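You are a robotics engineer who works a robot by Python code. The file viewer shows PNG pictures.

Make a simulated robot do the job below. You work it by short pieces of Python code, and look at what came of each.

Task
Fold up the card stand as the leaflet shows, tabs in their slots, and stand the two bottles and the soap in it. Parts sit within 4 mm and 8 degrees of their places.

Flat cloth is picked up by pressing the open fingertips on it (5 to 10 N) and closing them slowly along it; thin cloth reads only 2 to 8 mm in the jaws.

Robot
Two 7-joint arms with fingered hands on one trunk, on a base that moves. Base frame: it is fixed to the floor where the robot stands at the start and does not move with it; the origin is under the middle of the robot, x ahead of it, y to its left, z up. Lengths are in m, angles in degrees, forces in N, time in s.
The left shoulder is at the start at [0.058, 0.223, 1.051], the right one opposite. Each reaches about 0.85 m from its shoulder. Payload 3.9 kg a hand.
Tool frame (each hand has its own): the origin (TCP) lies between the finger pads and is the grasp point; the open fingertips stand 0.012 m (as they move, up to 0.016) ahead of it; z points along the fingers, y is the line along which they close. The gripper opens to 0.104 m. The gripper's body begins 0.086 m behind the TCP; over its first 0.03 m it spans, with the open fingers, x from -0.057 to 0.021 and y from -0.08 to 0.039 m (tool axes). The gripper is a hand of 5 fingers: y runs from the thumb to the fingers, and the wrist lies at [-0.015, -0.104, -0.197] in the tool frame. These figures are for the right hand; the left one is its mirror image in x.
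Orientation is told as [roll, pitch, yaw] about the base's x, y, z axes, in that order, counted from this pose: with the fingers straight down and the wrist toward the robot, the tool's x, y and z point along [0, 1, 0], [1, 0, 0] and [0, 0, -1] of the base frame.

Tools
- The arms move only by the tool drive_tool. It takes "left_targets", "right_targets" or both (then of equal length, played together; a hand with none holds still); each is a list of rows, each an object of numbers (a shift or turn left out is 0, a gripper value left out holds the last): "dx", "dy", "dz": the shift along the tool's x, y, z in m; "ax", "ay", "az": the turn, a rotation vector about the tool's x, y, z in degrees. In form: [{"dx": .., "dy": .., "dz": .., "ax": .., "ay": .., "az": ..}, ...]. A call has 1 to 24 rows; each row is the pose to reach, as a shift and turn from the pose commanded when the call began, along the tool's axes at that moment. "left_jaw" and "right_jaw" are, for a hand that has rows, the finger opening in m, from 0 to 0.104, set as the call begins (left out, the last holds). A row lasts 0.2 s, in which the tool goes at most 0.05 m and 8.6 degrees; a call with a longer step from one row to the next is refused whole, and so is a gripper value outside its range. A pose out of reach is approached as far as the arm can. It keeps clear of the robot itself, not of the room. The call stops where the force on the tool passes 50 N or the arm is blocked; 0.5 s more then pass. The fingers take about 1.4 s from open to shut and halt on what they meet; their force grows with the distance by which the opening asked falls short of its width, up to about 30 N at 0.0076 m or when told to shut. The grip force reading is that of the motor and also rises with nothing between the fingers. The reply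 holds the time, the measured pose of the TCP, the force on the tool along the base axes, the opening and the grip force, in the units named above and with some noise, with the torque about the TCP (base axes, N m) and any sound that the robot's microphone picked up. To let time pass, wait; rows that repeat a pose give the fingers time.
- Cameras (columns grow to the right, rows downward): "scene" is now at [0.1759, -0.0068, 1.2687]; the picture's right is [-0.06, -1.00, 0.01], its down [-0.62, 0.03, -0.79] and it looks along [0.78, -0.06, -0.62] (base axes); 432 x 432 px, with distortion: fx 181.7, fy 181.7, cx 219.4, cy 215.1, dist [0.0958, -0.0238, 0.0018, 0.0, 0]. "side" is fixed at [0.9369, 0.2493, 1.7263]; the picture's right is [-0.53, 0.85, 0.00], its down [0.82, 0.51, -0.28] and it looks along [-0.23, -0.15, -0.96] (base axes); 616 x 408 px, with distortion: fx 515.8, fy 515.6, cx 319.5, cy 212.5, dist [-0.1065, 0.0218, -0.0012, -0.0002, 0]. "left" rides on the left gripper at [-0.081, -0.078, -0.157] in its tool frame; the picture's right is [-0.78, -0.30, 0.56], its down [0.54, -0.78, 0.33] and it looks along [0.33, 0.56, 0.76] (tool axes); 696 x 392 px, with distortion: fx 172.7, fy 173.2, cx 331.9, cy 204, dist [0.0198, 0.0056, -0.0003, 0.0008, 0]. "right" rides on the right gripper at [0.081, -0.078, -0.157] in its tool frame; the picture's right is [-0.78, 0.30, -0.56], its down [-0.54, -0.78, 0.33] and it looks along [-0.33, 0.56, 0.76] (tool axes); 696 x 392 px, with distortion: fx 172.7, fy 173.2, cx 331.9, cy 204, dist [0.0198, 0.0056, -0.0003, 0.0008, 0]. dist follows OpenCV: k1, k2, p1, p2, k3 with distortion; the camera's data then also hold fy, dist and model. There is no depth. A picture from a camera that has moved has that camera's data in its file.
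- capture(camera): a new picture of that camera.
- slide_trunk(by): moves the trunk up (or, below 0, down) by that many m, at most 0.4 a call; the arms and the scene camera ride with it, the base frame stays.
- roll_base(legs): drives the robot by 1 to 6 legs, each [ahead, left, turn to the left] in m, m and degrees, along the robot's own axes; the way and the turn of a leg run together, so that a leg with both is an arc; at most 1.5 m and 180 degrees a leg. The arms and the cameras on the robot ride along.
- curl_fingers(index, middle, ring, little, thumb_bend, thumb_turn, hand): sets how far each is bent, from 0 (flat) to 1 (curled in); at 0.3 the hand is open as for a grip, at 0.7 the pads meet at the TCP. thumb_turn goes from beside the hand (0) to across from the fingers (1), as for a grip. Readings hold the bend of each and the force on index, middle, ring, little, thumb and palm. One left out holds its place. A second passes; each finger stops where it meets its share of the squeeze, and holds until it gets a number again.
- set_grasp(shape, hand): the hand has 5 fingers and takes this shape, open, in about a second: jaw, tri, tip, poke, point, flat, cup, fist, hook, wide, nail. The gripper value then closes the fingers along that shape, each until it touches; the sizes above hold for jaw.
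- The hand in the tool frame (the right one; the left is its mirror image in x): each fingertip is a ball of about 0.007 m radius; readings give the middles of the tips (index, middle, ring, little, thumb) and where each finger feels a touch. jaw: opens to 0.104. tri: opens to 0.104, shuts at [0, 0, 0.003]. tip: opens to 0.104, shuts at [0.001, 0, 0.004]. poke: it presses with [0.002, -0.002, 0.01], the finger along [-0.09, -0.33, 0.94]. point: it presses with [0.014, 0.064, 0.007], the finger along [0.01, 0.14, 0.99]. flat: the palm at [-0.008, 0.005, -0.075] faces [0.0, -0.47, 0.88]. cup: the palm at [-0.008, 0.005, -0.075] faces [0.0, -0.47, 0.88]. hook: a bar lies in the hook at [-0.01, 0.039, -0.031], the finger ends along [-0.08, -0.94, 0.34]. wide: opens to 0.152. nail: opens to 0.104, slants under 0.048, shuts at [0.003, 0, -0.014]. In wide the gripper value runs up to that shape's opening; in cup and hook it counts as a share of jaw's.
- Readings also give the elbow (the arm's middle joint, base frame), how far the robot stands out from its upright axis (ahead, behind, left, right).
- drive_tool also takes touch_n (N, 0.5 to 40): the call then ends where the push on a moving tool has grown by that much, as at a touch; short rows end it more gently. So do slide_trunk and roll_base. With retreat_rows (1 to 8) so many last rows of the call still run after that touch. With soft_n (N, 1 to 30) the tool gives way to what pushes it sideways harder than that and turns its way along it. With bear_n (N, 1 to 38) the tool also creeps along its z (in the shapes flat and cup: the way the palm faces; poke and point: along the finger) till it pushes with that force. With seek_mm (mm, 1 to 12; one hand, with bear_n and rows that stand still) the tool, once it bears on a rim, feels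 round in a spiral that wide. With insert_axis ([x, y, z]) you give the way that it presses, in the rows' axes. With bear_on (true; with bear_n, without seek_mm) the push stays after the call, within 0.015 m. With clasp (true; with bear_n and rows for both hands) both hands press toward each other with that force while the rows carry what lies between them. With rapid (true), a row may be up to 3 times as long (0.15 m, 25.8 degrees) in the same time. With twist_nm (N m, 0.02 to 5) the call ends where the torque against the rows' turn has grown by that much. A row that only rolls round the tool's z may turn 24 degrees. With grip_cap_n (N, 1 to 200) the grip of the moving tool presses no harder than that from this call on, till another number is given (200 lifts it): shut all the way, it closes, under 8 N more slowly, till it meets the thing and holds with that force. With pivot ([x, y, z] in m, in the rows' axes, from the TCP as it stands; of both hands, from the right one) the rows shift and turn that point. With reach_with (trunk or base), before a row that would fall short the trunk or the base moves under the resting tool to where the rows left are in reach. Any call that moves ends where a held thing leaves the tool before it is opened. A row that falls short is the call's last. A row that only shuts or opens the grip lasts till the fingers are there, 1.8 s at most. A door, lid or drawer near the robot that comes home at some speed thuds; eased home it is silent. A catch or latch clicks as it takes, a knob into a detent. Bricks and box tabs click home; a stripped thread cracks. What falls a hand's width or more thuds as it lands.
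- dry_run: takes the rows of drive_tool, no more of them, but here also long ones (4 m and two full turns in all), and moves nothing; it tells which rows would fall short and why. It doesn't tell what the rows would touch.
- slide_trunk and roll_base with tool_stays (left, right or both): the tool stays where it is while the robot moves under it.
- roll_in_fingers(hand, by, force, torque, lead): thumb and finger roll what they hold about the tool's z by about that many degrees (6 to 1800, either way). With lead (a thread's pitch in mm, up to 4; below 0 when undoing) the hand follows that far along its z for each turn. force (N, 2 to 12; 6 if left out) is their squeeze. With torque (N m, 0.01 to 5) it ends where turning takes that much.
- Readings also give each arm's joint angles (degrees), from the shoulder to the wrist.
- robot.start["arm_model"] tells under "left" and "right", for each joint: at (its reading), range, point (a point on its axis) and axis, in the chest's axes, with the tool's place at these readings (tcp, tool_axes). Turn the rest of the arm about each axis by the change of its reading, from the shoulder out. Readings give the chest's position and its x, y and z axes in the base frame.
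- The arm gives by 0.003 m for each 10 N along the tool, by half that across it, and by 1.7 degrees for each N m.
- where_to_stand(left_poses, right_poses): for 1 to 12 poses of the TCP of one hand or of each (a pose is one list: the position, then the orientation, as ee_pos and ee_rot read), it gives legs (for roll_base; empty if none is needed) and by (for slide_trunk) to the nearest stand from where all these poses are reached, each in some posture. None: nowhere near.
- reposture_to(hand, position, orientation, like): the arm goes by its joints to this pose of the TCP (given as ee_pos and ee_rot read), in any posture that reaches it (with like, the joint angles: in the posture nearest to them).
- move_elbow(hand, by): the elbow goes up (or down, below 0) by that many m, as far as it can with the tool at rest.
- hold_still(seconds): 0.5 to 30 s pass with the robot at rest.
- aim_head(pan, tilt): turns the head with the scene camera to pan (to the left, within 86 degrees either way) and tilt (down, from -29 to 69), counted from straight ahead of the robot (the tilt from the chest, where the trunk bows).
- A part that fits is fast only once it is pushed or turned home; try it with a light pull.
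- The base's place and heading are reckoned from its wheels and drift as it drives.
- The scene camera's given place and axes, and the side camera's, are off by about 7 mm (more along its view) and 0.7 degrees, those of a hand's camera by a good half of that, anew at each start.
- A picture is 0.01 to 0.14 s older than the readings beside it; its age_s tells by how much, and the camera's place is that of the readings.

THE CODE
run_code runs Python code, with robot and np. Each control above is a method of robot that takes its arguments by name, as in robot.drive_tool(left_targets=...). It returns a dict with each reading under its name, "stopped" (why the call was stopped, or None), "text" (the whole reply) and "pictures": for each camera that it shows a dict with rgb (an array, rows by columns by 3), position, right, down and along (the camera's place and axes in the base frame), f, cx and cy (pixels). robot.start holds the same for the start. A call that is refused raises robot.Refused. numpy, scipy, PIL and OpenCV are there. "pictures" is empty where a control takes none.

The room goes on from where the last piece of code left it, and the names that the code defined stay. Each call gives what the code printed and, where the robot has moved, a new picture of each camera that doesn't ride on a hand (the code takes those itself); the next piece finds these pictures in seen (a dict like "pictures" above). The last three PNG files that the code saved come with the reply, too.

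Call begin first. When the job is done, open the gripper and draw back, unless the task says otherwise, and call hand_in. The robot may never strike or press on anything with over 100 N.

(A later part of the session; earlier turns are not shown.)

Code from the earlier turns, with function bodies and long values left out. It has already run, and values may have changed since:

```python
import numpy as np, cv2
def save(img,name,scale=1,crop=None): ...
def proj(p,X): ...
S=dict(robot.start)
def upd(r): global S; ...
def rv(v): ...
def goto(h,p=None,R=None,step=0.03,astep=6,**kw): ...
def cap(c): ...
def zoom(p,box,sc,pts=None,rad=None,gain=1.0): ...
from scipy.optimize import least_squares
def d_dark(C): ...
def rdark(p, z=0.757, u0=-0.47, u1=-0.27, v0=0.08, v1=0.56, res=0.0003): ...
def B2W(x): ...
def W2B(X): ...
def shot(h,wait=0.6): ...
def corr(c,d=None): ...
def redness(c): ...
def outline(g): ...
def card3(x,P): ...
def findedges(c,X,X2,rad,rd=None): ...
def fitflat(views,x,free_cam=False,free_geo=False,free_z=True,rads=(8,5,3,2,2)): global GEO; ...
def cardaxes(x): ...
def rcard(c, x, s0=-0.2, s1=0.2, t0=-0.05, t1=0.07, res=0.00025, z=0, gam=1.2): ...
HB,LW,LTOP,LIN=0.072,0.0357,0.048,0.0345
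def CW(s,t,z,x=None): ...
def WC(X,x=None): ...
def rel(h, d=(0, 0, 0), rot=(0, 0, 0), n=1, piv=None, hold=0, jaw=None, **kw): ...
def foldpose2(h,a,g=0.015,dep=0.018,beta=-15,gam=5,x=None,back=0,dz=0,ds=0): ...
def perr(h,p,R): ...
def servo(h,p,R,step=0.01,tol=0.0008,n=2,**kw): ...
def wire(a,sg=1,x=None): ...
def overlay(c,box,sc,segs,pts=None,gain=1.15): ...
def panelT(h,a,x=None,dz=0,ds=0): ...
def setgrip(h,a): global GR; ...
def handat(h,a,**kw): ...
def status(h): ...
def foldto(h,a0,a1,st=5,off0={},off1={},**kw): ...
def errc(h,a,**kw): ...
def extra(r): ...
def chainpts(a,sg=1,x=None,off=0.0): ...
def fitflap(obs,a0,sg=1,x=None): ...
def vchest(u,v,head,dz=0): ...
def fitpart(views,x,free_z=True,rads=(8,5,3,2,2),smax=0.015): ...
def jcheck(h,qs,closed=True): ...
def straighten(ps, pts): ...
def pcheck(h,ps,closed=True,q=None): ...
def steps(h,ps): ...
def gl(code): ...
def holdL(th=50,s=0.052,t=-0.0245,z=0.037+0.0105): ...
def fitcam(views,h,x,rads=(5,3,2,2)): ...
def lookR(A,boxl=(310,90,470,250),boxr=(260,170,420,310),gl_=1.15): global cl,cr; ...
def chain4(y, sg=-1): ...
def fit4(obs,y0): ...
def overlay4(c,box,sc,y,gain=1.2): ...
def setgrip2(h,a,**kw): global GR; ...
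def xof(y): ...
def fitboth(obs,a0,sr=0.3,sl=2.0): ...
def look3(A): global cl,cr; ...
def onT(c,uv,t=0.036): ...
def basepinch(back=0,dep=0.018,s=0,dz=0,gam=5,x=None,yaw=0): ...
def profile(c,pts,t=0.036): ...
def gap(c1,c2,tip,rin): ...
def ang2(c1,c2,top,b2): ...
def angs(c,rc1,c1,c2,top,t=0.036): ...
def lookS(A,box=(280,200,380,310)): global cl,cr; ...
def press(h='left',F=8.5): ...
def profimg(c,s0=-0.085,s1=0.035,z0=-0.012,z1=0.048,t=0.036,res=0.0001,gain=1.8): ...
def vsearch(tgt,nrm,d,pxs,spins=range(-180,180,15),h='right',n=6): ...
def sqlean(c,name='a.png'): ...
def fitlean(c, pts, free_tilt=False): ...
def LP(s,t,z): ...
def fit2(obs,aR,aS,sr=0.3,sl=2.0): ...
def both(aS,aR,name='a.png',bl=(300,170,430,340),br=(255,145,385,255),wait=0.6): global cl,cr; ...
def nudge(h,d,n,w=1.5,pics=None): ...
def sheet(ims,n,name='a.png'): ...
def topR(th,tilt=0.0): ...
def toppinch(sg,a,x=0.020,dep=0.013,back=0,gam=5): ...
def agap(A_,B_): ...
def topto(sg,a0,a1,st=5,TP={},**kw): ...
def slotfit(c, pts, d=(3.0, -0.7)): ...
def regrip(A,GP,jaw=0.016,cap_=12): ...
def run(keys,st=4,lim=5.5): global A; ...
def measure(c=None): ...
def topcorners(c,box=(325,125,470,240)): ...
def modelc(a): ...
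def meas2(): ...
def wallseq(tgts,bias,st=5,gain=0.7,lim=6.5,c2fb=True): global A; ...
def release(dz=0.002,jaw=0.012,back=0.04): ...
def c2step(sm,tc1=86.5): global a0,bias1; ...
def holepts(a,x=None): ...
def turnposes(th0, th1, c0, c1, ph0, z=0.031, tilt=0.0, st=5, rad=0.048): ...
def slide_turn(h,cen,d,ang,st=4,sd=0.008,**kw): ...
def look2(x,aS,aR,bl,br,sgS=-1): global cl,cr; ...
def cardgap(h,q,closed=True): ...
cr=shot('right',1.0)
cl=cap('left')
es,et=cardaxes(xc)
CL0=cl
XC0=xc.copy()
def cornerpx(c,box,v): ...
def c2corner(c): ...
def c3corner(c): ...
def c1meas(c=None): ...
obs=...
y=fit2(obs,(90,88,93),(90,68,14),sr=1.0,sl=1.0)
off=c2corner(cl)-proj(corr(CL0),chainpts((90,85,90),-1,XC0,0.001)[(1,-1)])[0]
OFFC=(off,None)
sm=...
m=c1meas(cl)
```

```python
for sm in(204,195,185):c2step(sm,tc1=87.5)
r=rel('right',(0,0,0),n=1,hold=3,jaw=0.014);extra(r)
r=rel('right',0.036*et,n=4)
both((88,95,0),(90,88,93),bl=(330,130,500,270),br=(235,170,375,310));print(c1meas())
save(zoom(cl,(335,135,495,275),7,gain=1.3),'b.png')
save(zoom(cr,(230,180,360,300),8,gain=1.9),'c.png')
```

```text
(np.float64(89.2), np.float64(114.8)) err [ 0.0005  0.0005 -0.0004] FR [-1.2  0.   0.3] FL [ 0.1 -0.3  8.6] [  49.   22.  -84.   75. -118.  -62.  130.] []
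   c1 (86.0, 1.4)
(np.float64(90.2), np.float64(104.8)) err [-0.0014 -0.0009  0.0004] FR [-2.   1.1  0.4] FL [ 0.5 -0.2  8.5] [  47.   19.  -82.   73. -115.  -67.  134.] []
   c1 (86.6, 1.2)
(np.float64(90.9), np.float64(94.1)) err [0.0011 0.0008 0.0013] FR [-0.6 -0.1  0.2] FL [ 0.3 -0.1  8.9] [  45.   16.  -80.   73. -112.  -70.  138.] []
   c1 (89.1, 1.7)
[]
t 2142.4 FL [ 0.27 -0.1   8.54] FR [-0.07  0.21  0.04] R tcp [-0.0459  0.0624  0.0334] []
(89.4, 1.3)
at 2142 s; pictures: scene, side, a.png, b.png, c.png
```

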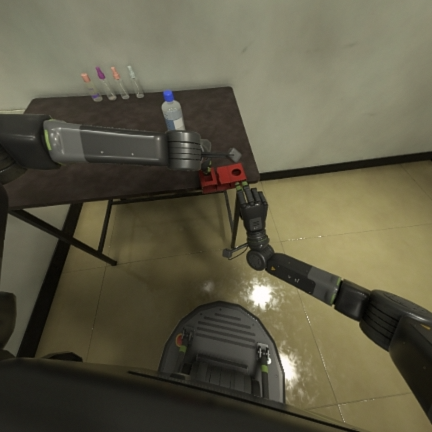

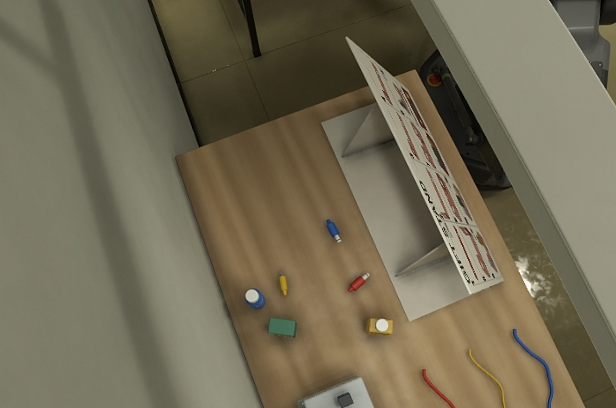

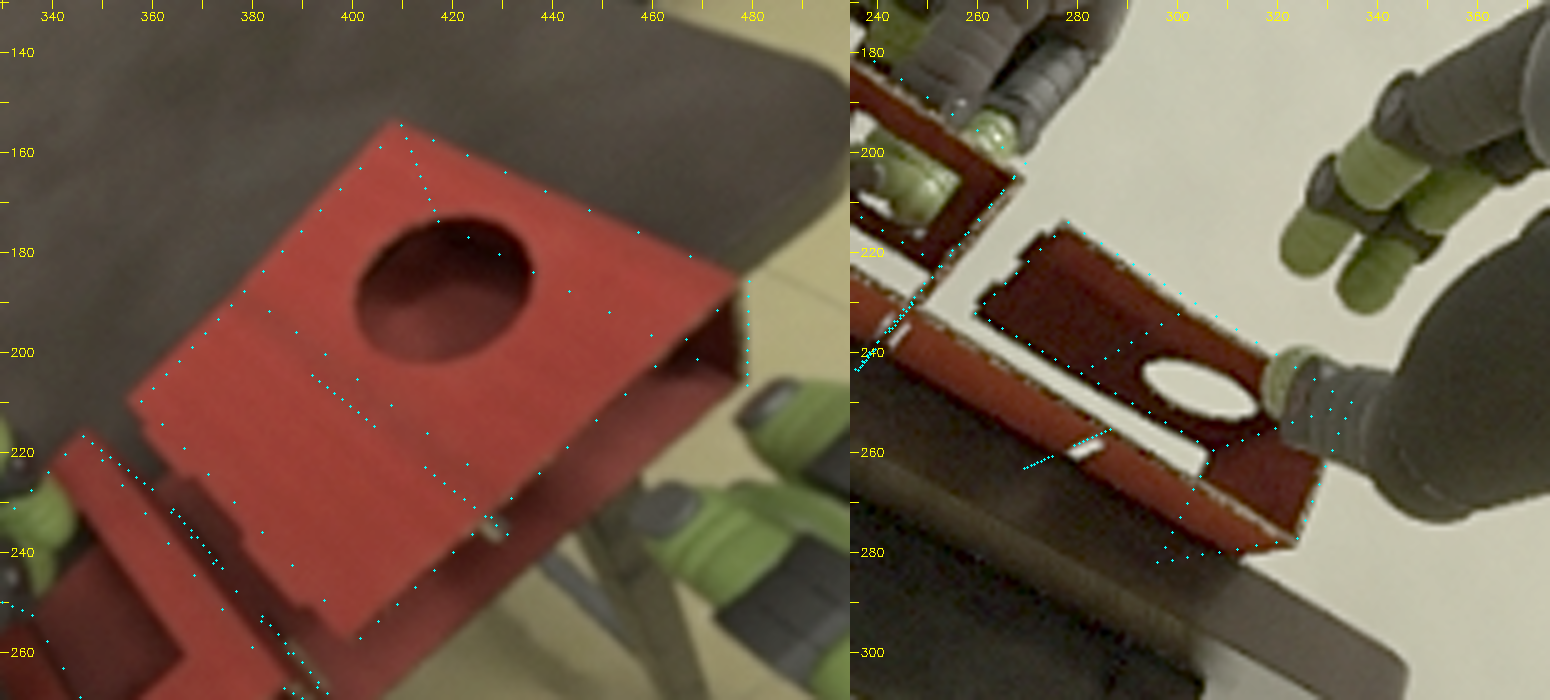

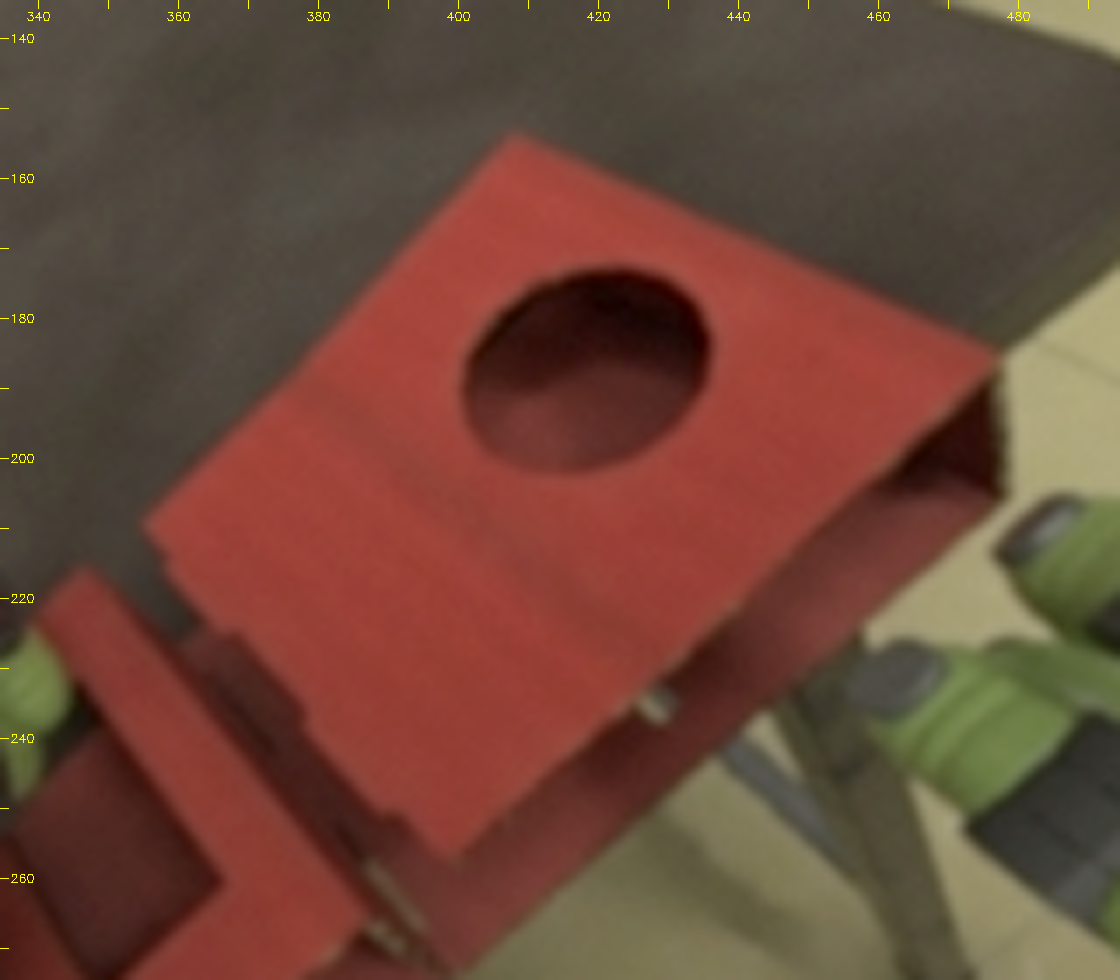

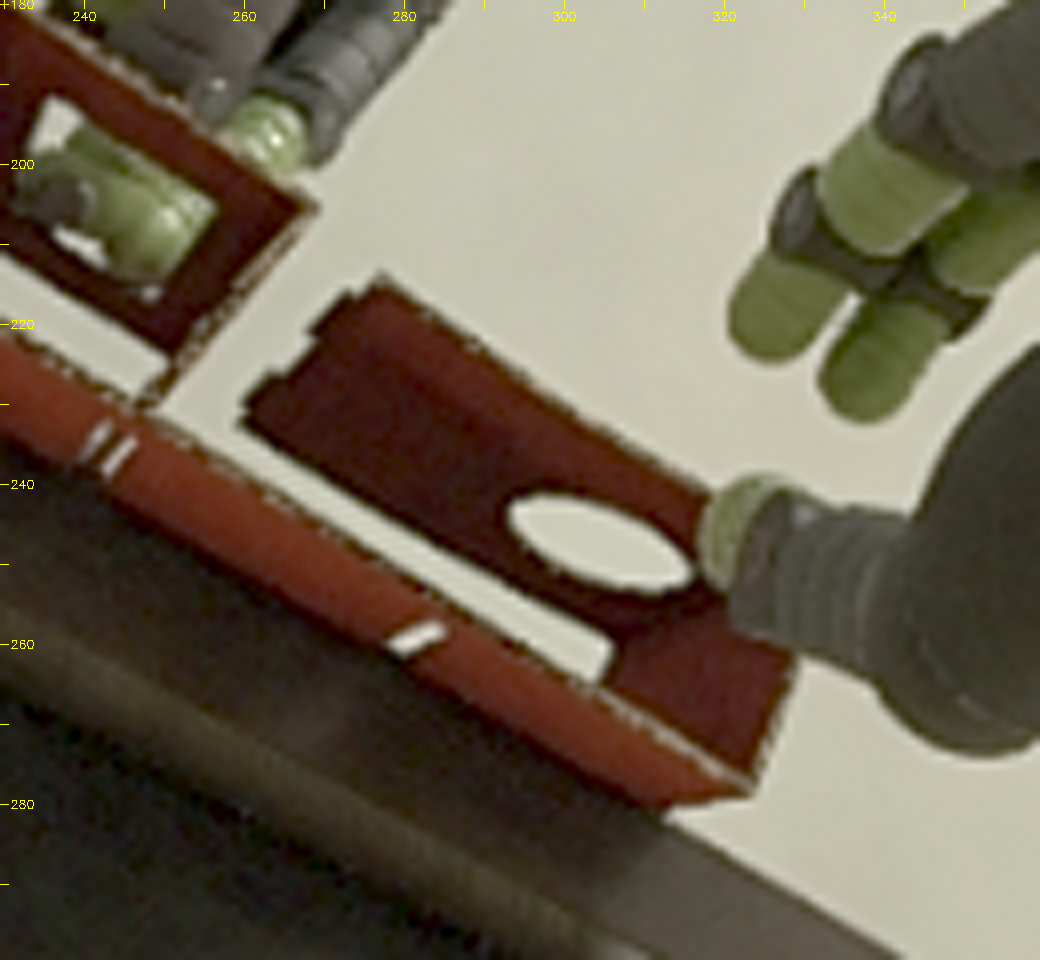

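```python
obs=[(cl,1,(2,-1),(346.5,215.3),1),(cl,1,(2,1),(386,265),1),(cl,-1,(1,-1),(408,152.8),1),(cl,-1,(1,1),(477.7,185),1),(cl,-1,(0,1),(478,205.5),0),(cl,-1,(3,-1),(354.7,209.3),1),(cl,-1,(3,1),(398.5,257.5),1),
(cr,-1,(1,-1),(306,260),0),(cr,-1,(0,1),(324,278.5),0),(cr,-1,(3,-1),(259.3,232.3),0),(cr,-1,(3,1),(277,213.3),1),(cr,1,(2,1),(269.3,205),1),(cr,1,(3,1),(247.5,230),0)]
y=fit2(obs,(90,88,93),(89,95,0),sr=0.7,sl=1.0)
A=tuple(np.round(y[3:6],1));xc=xof(y);es,et=cardaxes(xc);CL0=cl;XC0=xc.copy()
off=c2corner(cl)-proj(corr(CL0),chainpts((A[0],85,90),-1,XC0,0.001)[(1,-1)])[0];OFFC=(off,None);OFF3=y[11:13]+np.array([0.9,0.2]);print(off,OFF3,c1meas())
GP=dict(beta=0,g=0.018,dep=0.013)
r=goto('right',*foldpose2('right',A,back=0.035,**GP),step=0.012,jaw=0.010)
r=goto('right',*foldpose2('right',A,back=0.018,**GP),step=0.006)
servo('right',*foldpose2('right',A,back=0.018,**GP),step=0.004)
r=goto('right',*foldpose2('right',A,**GP),step=0.005,touch_n=3.5);print(r['stopped'])
servo('right',*foldpose2('right',A,**GP),step=0.004);print(c1meas())
both(A,(90,88,93),bl=(330,130,500,290),br=(255,170,385,310))
```

```text
pose [-0.001 -0.001 -0.398] dz -0.0 square [91.3 90.8  1.6] round [89.1 92.1 89.2] px [-0.2  0.6 -1.  -0.3]
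[ 0.   0.1  0.5  0.3  0.3  0.7 -0.4 -0.   0.1  0.   0.5 -0.2 -0.4 -0.7  0.4 -0.1  0.1 -0.2 -0.5  0.1  0.2  0.  -0.1 -0.1  0.2 -0.3]
[-0.7878  0.8449] [-0.1155 -0.0516] (91.0, 0.1)
servo right [0.001  0.5967]
None
servo right [0.0011 0.3961]
(91.3, 0.0)
t 2153.2 FL [0.13 0.26 8.62] FR [ 0.03 -0.03  0.09] R tcp [-0.0047  0.0252  0.0311] []
at 2153 s; pictures: scene, side, a.png
```

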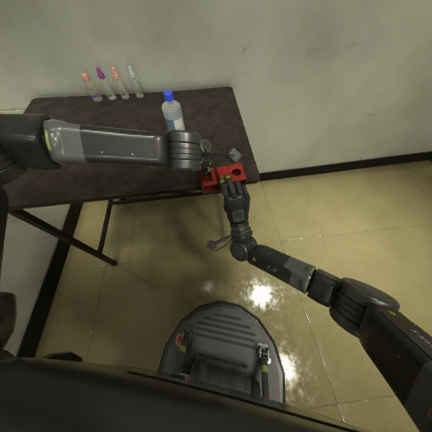

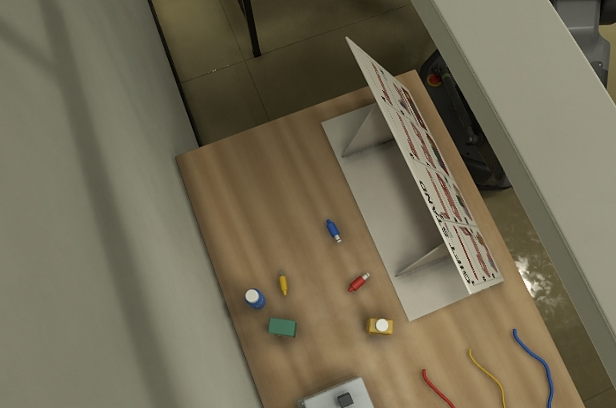

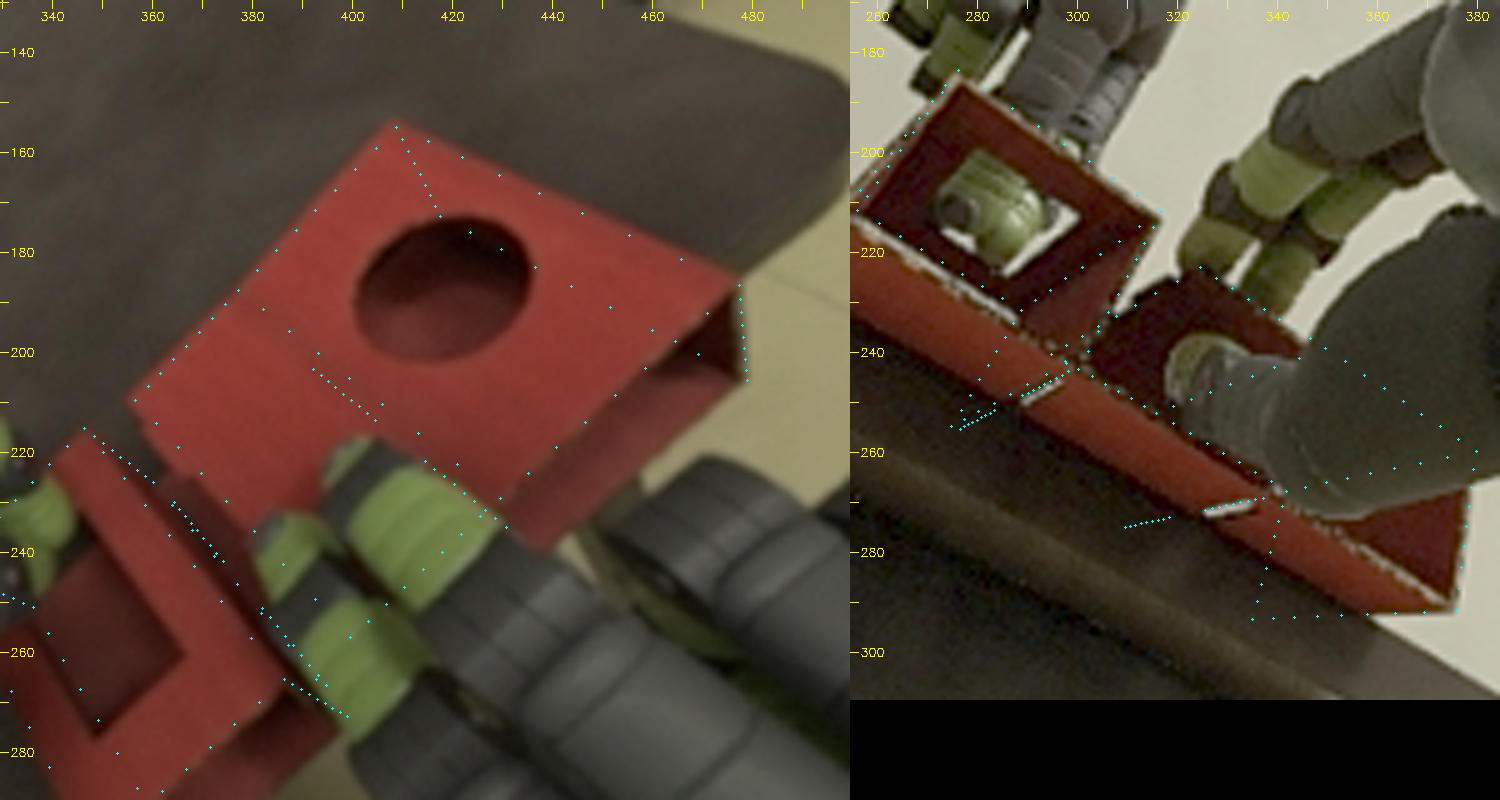

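```python
r=rel('right',(0,0,0),n=1,hold=2,jaw=0.0,grip_cap_n=12);extra(r)
upd(robot.hold_still(seconds=0.5));setgrip('right',A);print(c1meas())
bias=np.array([0.,0.5])
wallseq([(90,90.5,18)],bias)
bias+=[-0.7,2.2]
wallseq([(89,89.5,33),(88,89,46)],bias)
both(A,(90,88,93),bl=(330,130,500,290),br=(255,170,385,310));print(bias)
```

```text
[]
grip [ 0.0185 -0.0247  0.0005]
(91.7, 0.2)
(90.0, 91.0, 18) err [-0.0001  0.0015 -0.0002] FR [ 1.7 -1.1 -0.4] FL [-0.7  0.5  8.5] [  48.   15.  -84.   73. -115.  -65.  127.] []
    meas [89.9 97.2] 0.4 14.8
(88.4, 92.1, 33) err [-0.0006  0.0003 -0.0005] FR [ 1.7 -0.3 -0.1] FL [-1.   0.4  8.9] [  51.   20.  -86.   76. -118.  -58.  121.] []
    meas [90.9 97.9] 1.6 12.1
(87.4, 91.6, 46) err [-0.0001 -0.0005  0.001 ] FR [ 0.9 -0.8 -0.1] FL [-0.6  0.5  8.6] [  54.   23.  -88.   81. -119.  -50.  114.] []
    meas [90.5 89. ] 1.2 1.1
t 2162.1 FL [-0.39  0.29  8.52] FR [ 0.87 -0.35  0.05] R tcp [-0.0129  0.0243  0.0232] []
[-2.38  2.63]
at 2162 s; pictures: scene, side, a.png
```

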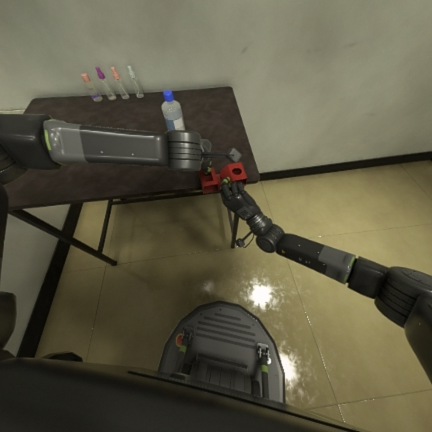

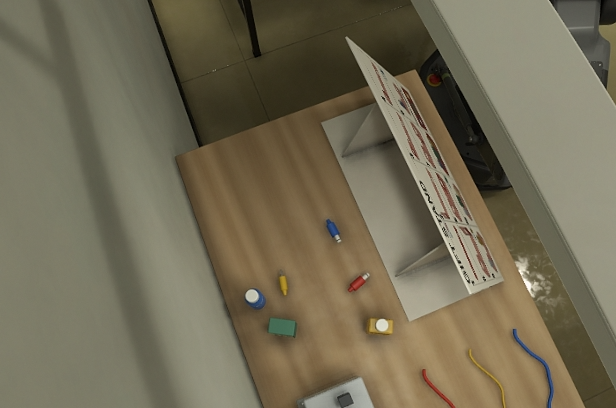

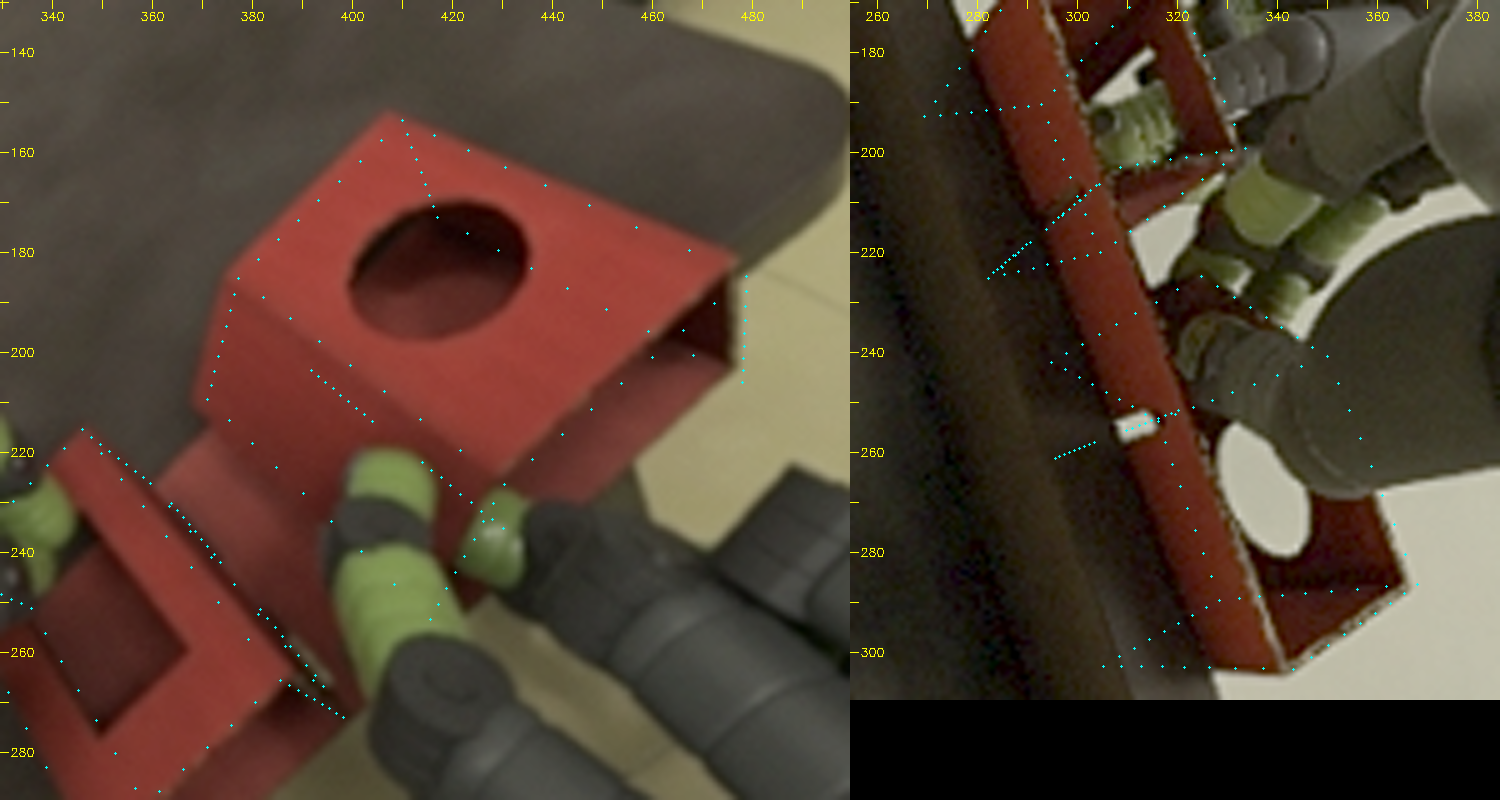

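```python
def xyaw(dy):
    pv=CW(0.05,-0.024,0,XC0);x=XC0.copy();x[:3]=pv+rv([0,0,dy])@(XC0[:3]-pv);x[3]+=np.radians(dy);return x
def meas2():
    c=cap('left');a=c2corner(c);b=c3corner(c);C_=corr(CL0)
    o=least_squares(lambda u:proj(C_,chainpts((u[0],85,90),-1,xyaw(u[1]),0.001)[(1,-1)])[0]+OFFC[0]-a,[88.,0.]);a1,dy=o.x
    o=least_squares(lambda u:proj(C_,chainpts((a1,u[0],90),-1,xyaw(dy),0.001)[(2,-1)])[0]+OFF3-b,[85.])
    print('      yaw',round(dy,2),end='');return np.array([round(a1,1),round(float(o.x[0]),1)]),0.0,round(float(np.abs(o.fun).max()),1)
print(meas2(),meas2())
bias+=[0,1.0]
wallseq([(87,88.5,58)],bias)
bias+=[-0.4,1.0]
wallseq([(86,88,70)],bias)
both(A,(90,88,93),bl=(330,130,500,290),br=(255,170,385,310));print(bias)
```

```text
yaw 1.13      yaw 1.26(array([89. , 92.3]), 0.0, 1.2) (array([88.8, 92.9]), 0.0, 1.3)
(84.6, 92.1, 58) err [ 0.0009  0.0007 -0.0015] FR [ 1.  -0.6 -0.2] FL [-0.5  0.4  8.3] [  56.   26.  -88.   84. -120.  -43.  109.] []
      yaw 1.56    meas [87.2 90.5] 0.0 0.6
(83.1, 91.2, 70) err [-0.0006 -0.0016  0.0007] FR [ 1.7 -0.4 -0.1] FL [-1.1  0.4  8.9] [  58.   29.  -88.   87. -120.  -36.  103.] []
      yaw 2.09    meas [85.3 87.9] 0.0 0.6
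t 2166.8 FL [-1.24  0.72  8.21] FR [ 0.97 -0.33 -0.23] R tcp [-0.0216  0.0231  0.023 ] []
[-2.43  3.3 ]
at 2167 s; pictures: scene, side, a.png
```

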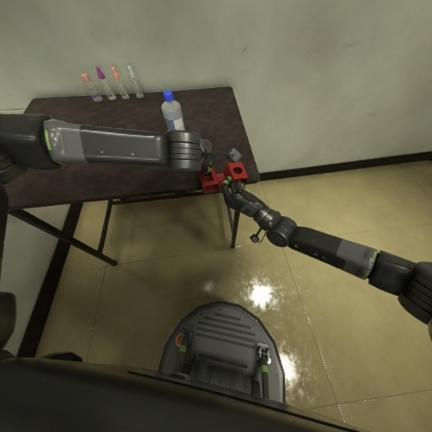

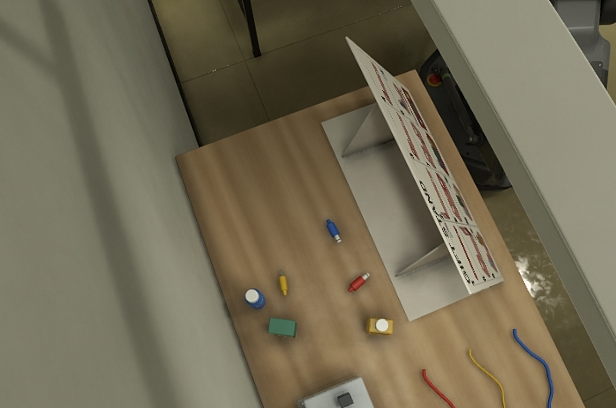

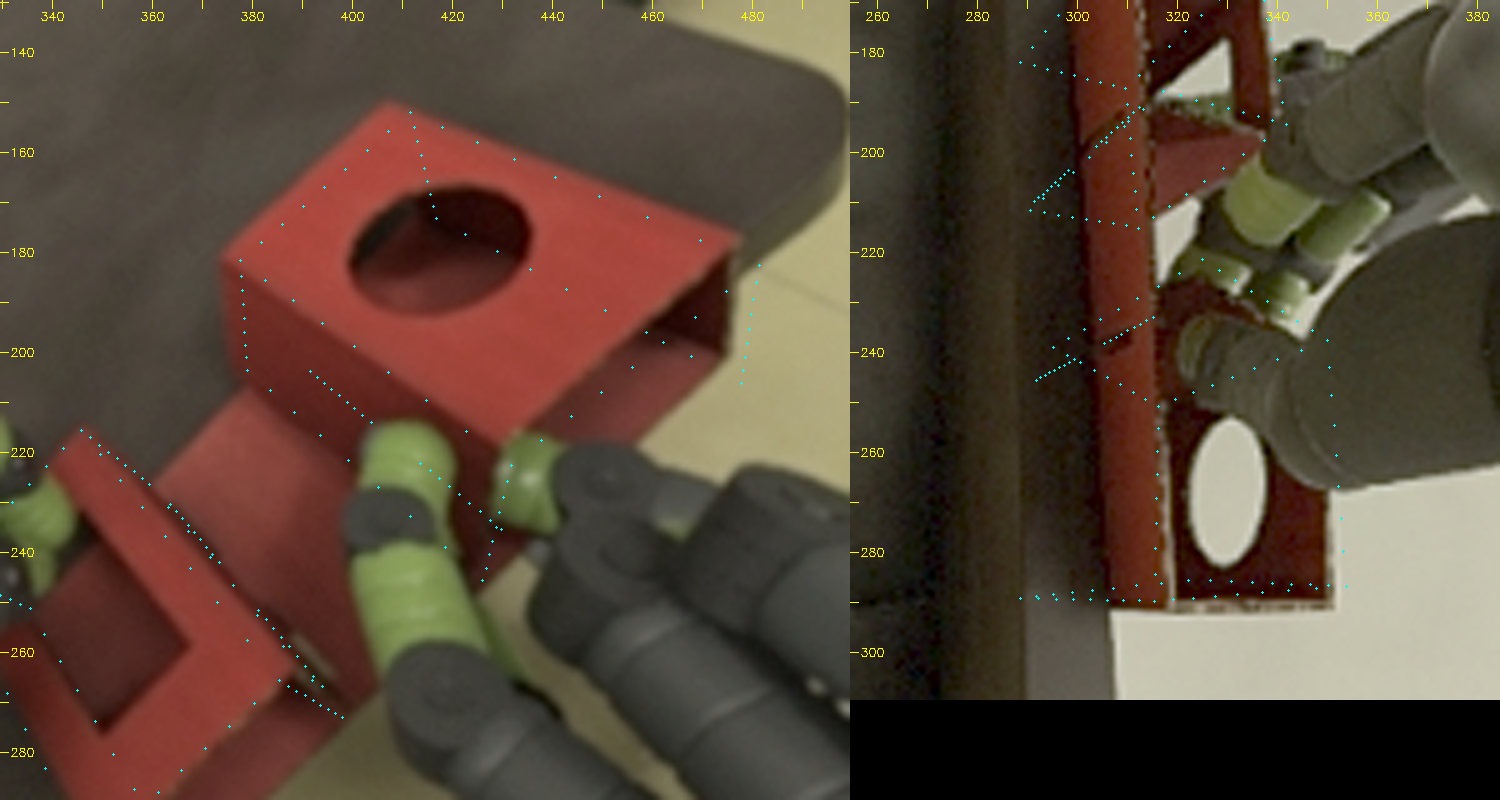

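```python
xc=xc.copy();xc[:3]+=0.0015*et
bias+=[-0.4,0.8]
wallseq([(85.5,87.5,82)],bias)
bias+=[-0.4,0.8]
wallseq([(85.5,87.5,93)],bias)
bias+=[-0.3,0.5]
wallseq([(85.5,87.5,103)],bias)
both(A,(90,88,93),bl=(330,130,500,290),br=(255,170,385,310));print(bias)
```

```text
(82.7, 91.6, 82) err [ 0.0005 -0.0005  0.0006] FR [ 1.7 -1.8 -0.2] FL [-1.1  1.1  8.5] [  60.   32.  -88.   92. -119.  -25.   94.] []
      yaw 0.39    meas [85.1 87.8] 0.0 0.9
(82.5, 92.2, 93) err [-0.0003  0.0006 -0.0013] FR [ 1.5 -2.  -0.2] FL [-1.2  1.2  8.8] [  62.   33.  -86.   95. -119.  -15.   88.] []
      yaw 0.13    meas [82.9 91.1] 0.0 1.1
(84.1, 90.2, 103) err [-0.0001  0.001   0.0008] FR [-0.1 -0.4  0. ] FL [-0.9  0.8  8.8] [  57.   33.  -77.   98. -118.   -1.   76.] []
      yaw -0.05    meas [82.7 88.5] 0.0 1.2
t 2173.7 FL [-0.74  0.59  8.46] FR [ 0.31 -0.63 -0.09] R tcp [-0.0309  0.0257  0.0218] []
[0.53 1.97]
at 2174 s; pictures: scene, side, a.png
```

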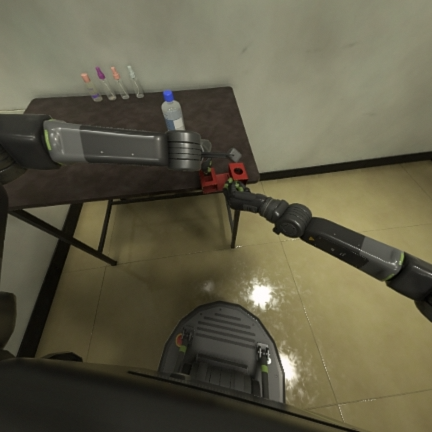

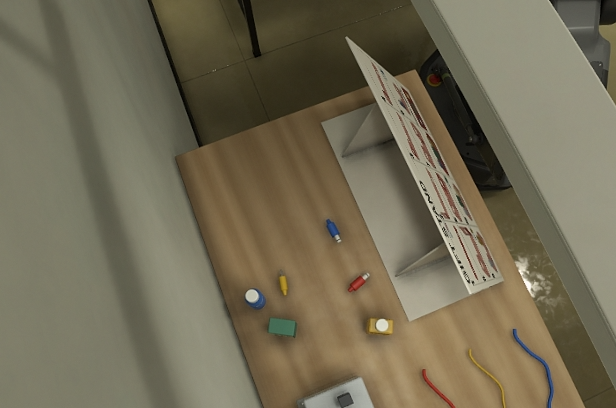

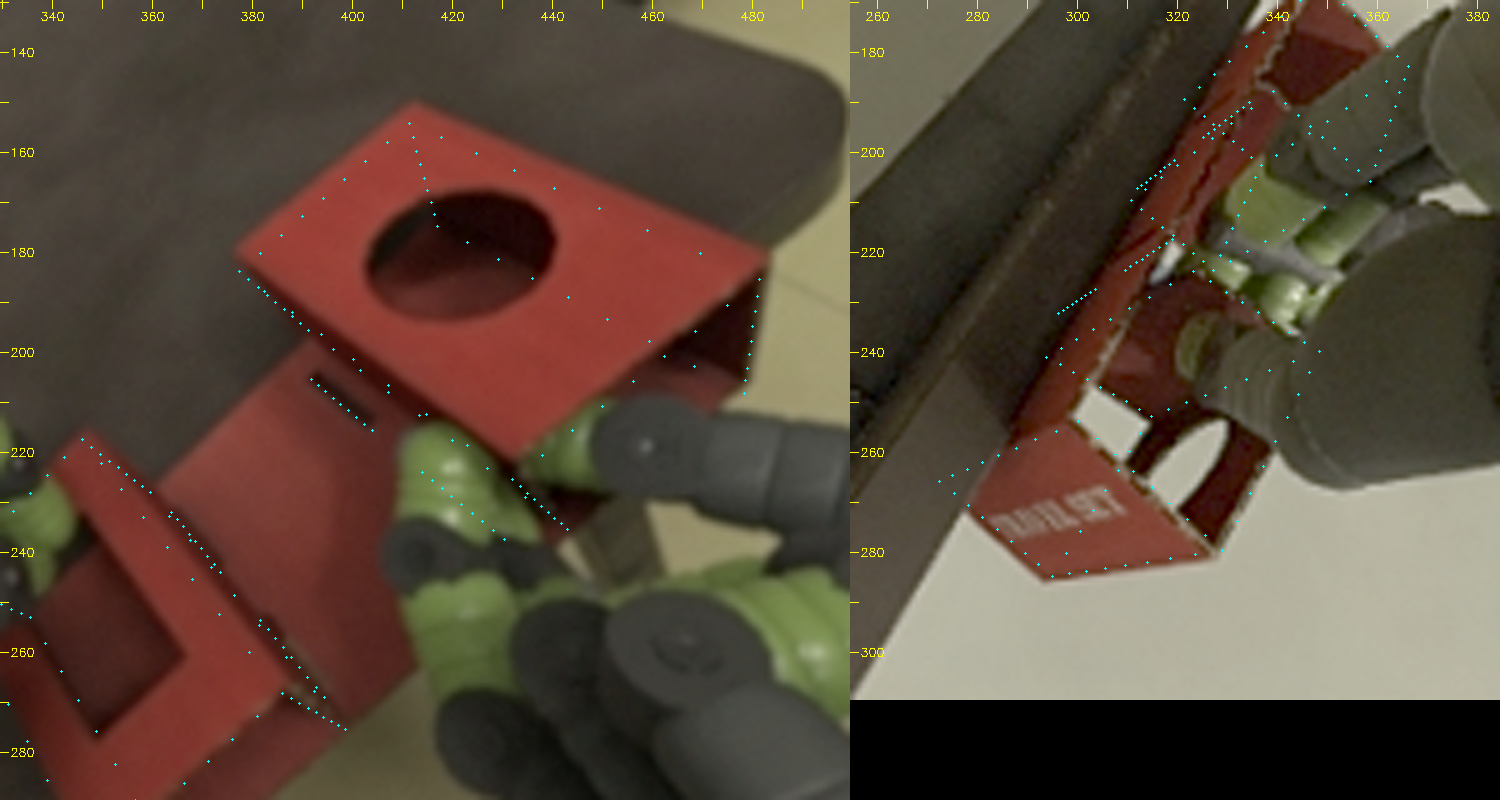

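```python
bias=np.array([0.0,2.5])
wallseq([(85.5,88,112)],bias);print(bias,sum(A))
c3t=round(297.5-174-bias.sum(),1)
wallseq([(86,88,c3t)],bias);print(bias,sum(A))
both(A,(90,88,93),bl=(330,130,500,290),br=(255,170,385,310))
save(profimg(cr,s0=-0.09,s1=0.0,gain=2.2),'b.png')
```

```text
(85.5, 90.5, 112) err [-0.      0.0007  0.0003] FR [-0.5 -0.2  0.3] FL [-0.3  0.2  9.1] [  52.   32.  -68.  101. -126.   13.   72.] []
      yaw -0.14    meas [82.7 90.4] 0.0 1.0
[1.96 0.82] 288.0
(88.0, 88.8, np.float64(120.7)) err [ 0.0003 -0.0011  0.0001] FR [-1.5  1.6  0.7] FL [0.5 0.1 9.2] [  50.   30.  -63.  103. -135.   25.   73.] []
      yaw -0.18    meas [83.8 88.3] 0.0 1.3
[3.5  0.61] 297.5
t 2178.6 FL [0.34 0.14 9.01] FR [-1.38  1.4   0.76] R tcp [-0.034   0.0237  0.0213] []
at 2179 s; pictures: scene, side, a.png, b.png
```

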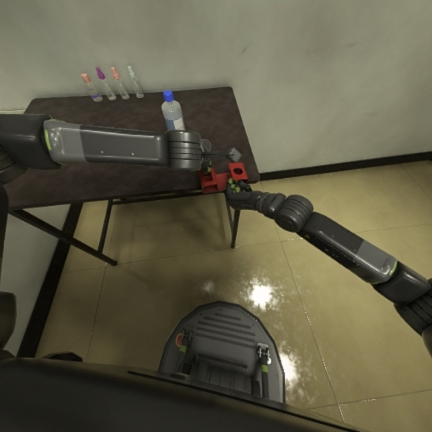

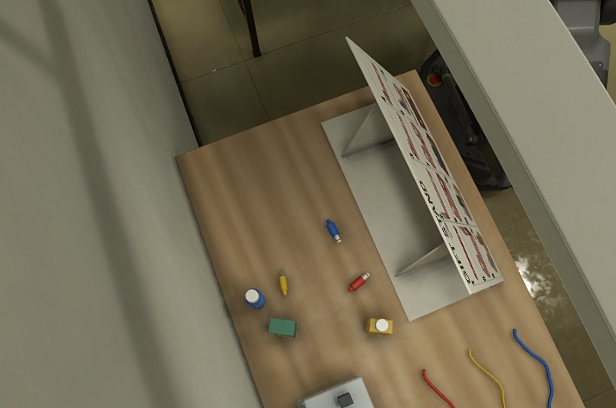

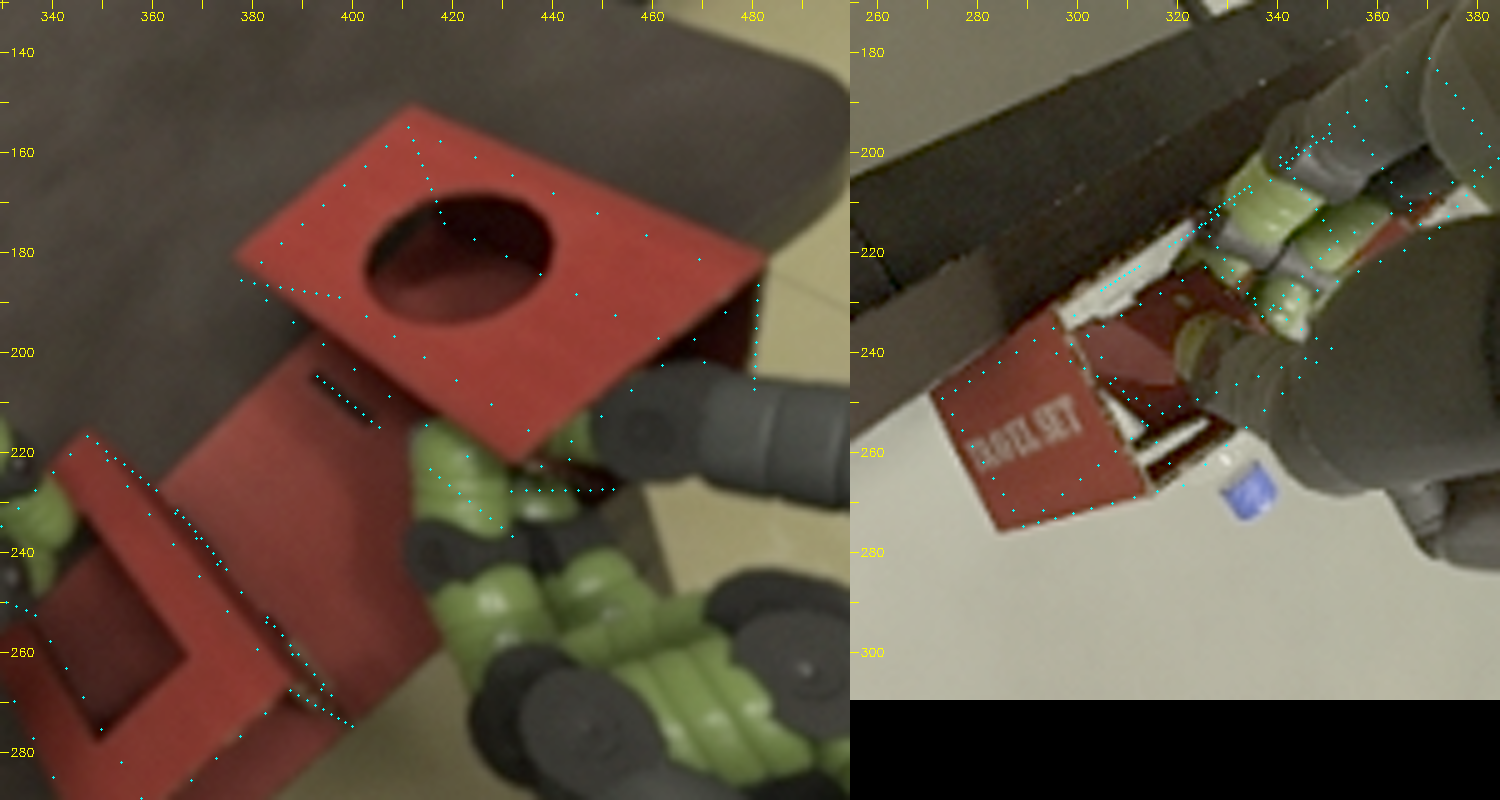

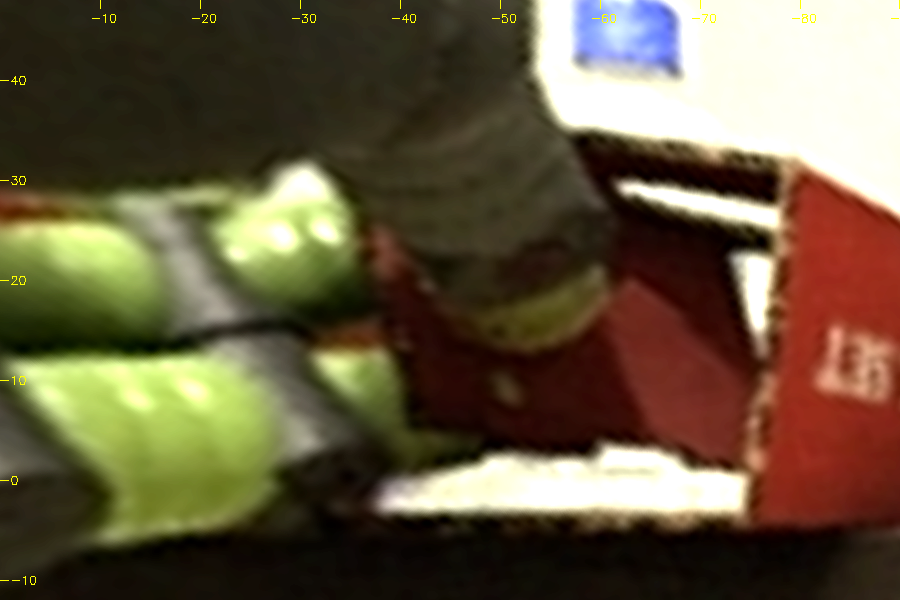

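```python
save(zoom(cr,(265,205,355,285),12,gain=2.4),'c.png')
save(zoom(cl,(400,190,490,260),12,gain=1.8),'b.png')
xq=xyaw(-0.18)
P=chainpts((83.8,88.3,120),-1,xq,0.001)
print('R',{k:proj(corr(cr),P[k])[0].round(1).tolist() for k in((0,1),(0,-1),(1,1),(1,-1))})
for c3_ in(106,112,118,124):
    P=chainpts((83.8,88.3,c3_),-1,xq,0.0)
    print(c3_,'L',(proj(corr(CL0),P[(2,1)])[0]+OFF3).round(1),(proj(corr(CL0),P[(3,1)])[0]+OFF3).round(1),'R',[proj(corr(cr),P[k])[0].round(1).tolist() for k in((2,1),(3,1),(2,-1),(3,-1))])
```

```text
R {(0, 1): [299.0, 232.8], (0, -1): [272.7, 249.4], (1, 1): [318.4, 270.0], (1, -1): [286.7, 277.6]}
106 L [432.3 221.9] [443.9 231.9] R [[350.7, 243.8], [330.0, 219.6], [316.6, 255.9], [299.9, 237.2]]
112 L [432.3 221.9] [446.8 229.1] R [[350.7, 243.8], [328.3, 221.8], [316.6, 255.9], [298.3, 239.1]]
118 L [432.3 221.9] [449.7 226.1] R [[350.7, 243.8], [326.8, 224.3], [316.6, 255.9], [296.9, 241.2]]
124 L [432.3 221.9] [452.5 223. ] R [[350.7, 243.8], [325.6, 227.0], [316.6, 255.9], [295.6, 243.5]]
at 2179 s; pictures: c.png, b.png
```

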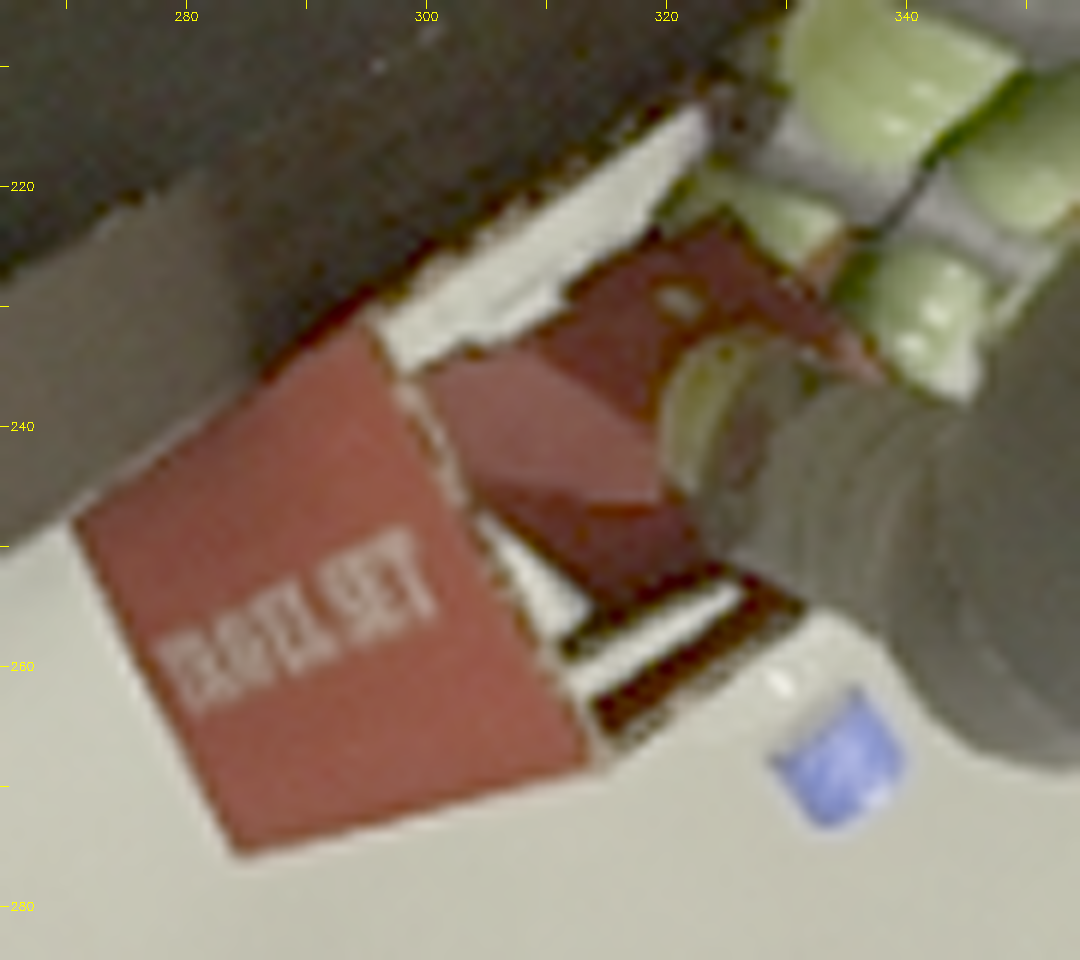

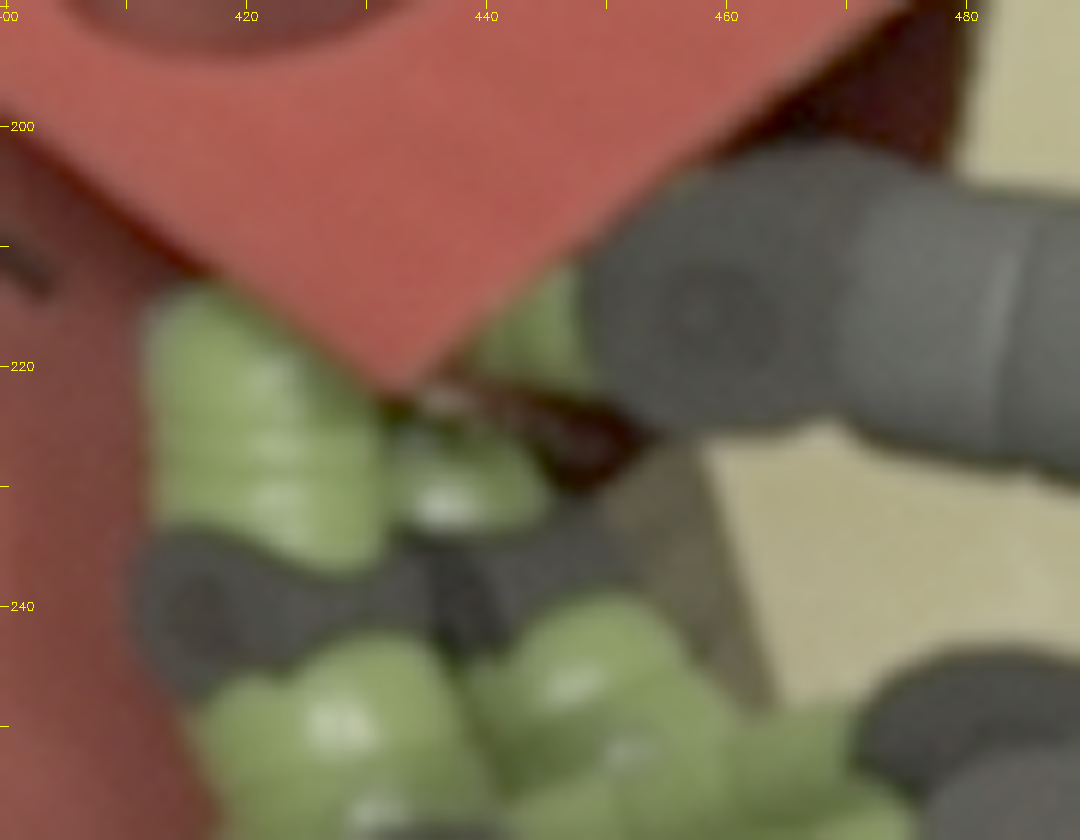

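```python
bias=np.array([3.0,0.3])
wallseq([(86,88,127.5)],bias);print(bias,sum(A))
both(A,(90,88,93),bl=(330,130,500,290),br=(255,170,385,310))
save(zoom(cr,(265,205,355,285),12,gain=2.4),'c.png')
m=meas2()[0];P=chainpts((m[0],m[1],120),-1,xq,0.001)
print('R',{k:proj(corr(cr),P[k])[0].round(1).tolist() for k in((0,1),(0,-1),(1,1),(1,-1))})
for c3_ in(118,124,130):
    P=chainpts((m[0],m[1],c3_),-1,xq,0.0)
    print(c3_,'L',(proj(corr(CL0),P[(3,1)])[0]+OFF3).round(1),'R',proj(corr(cr),P[(3,1)])[0].round(1))
```

```text
(89.0, 88.3, 127.5) err [ 0.0004 -0.0001  0.0004] FR [ 0.   0.1 -0. ] FL [0.3 0.7 9.4] [  52.   30.  -65.  104. -140.   30.   74.] []
      yaw -0.05    meas [85.3 87.3] 0.0 1.2
[3.49 0.79] 304.8
t 2181.1 FL [0.31 0.52 9.39] FR [0.01 0.08 0.02] R tcp [-0.0352  0.0246  0.0224] []
      yaw -0.13R {(0, 1): [297.8, 226.9], (0, -1): [271.9, 244.9], (1, 1): [314.2, 264.8], (1, -1): [283.4, 273.8]}
118 L [448.8 226.9] R [327.  222.4]
124 L [451.5 223.8] R [325.5 224.8]
130 L [454.1 220.7] R [324.3 227.6]
at 2181 s; pictures: scene, side, a.png, c.png
```

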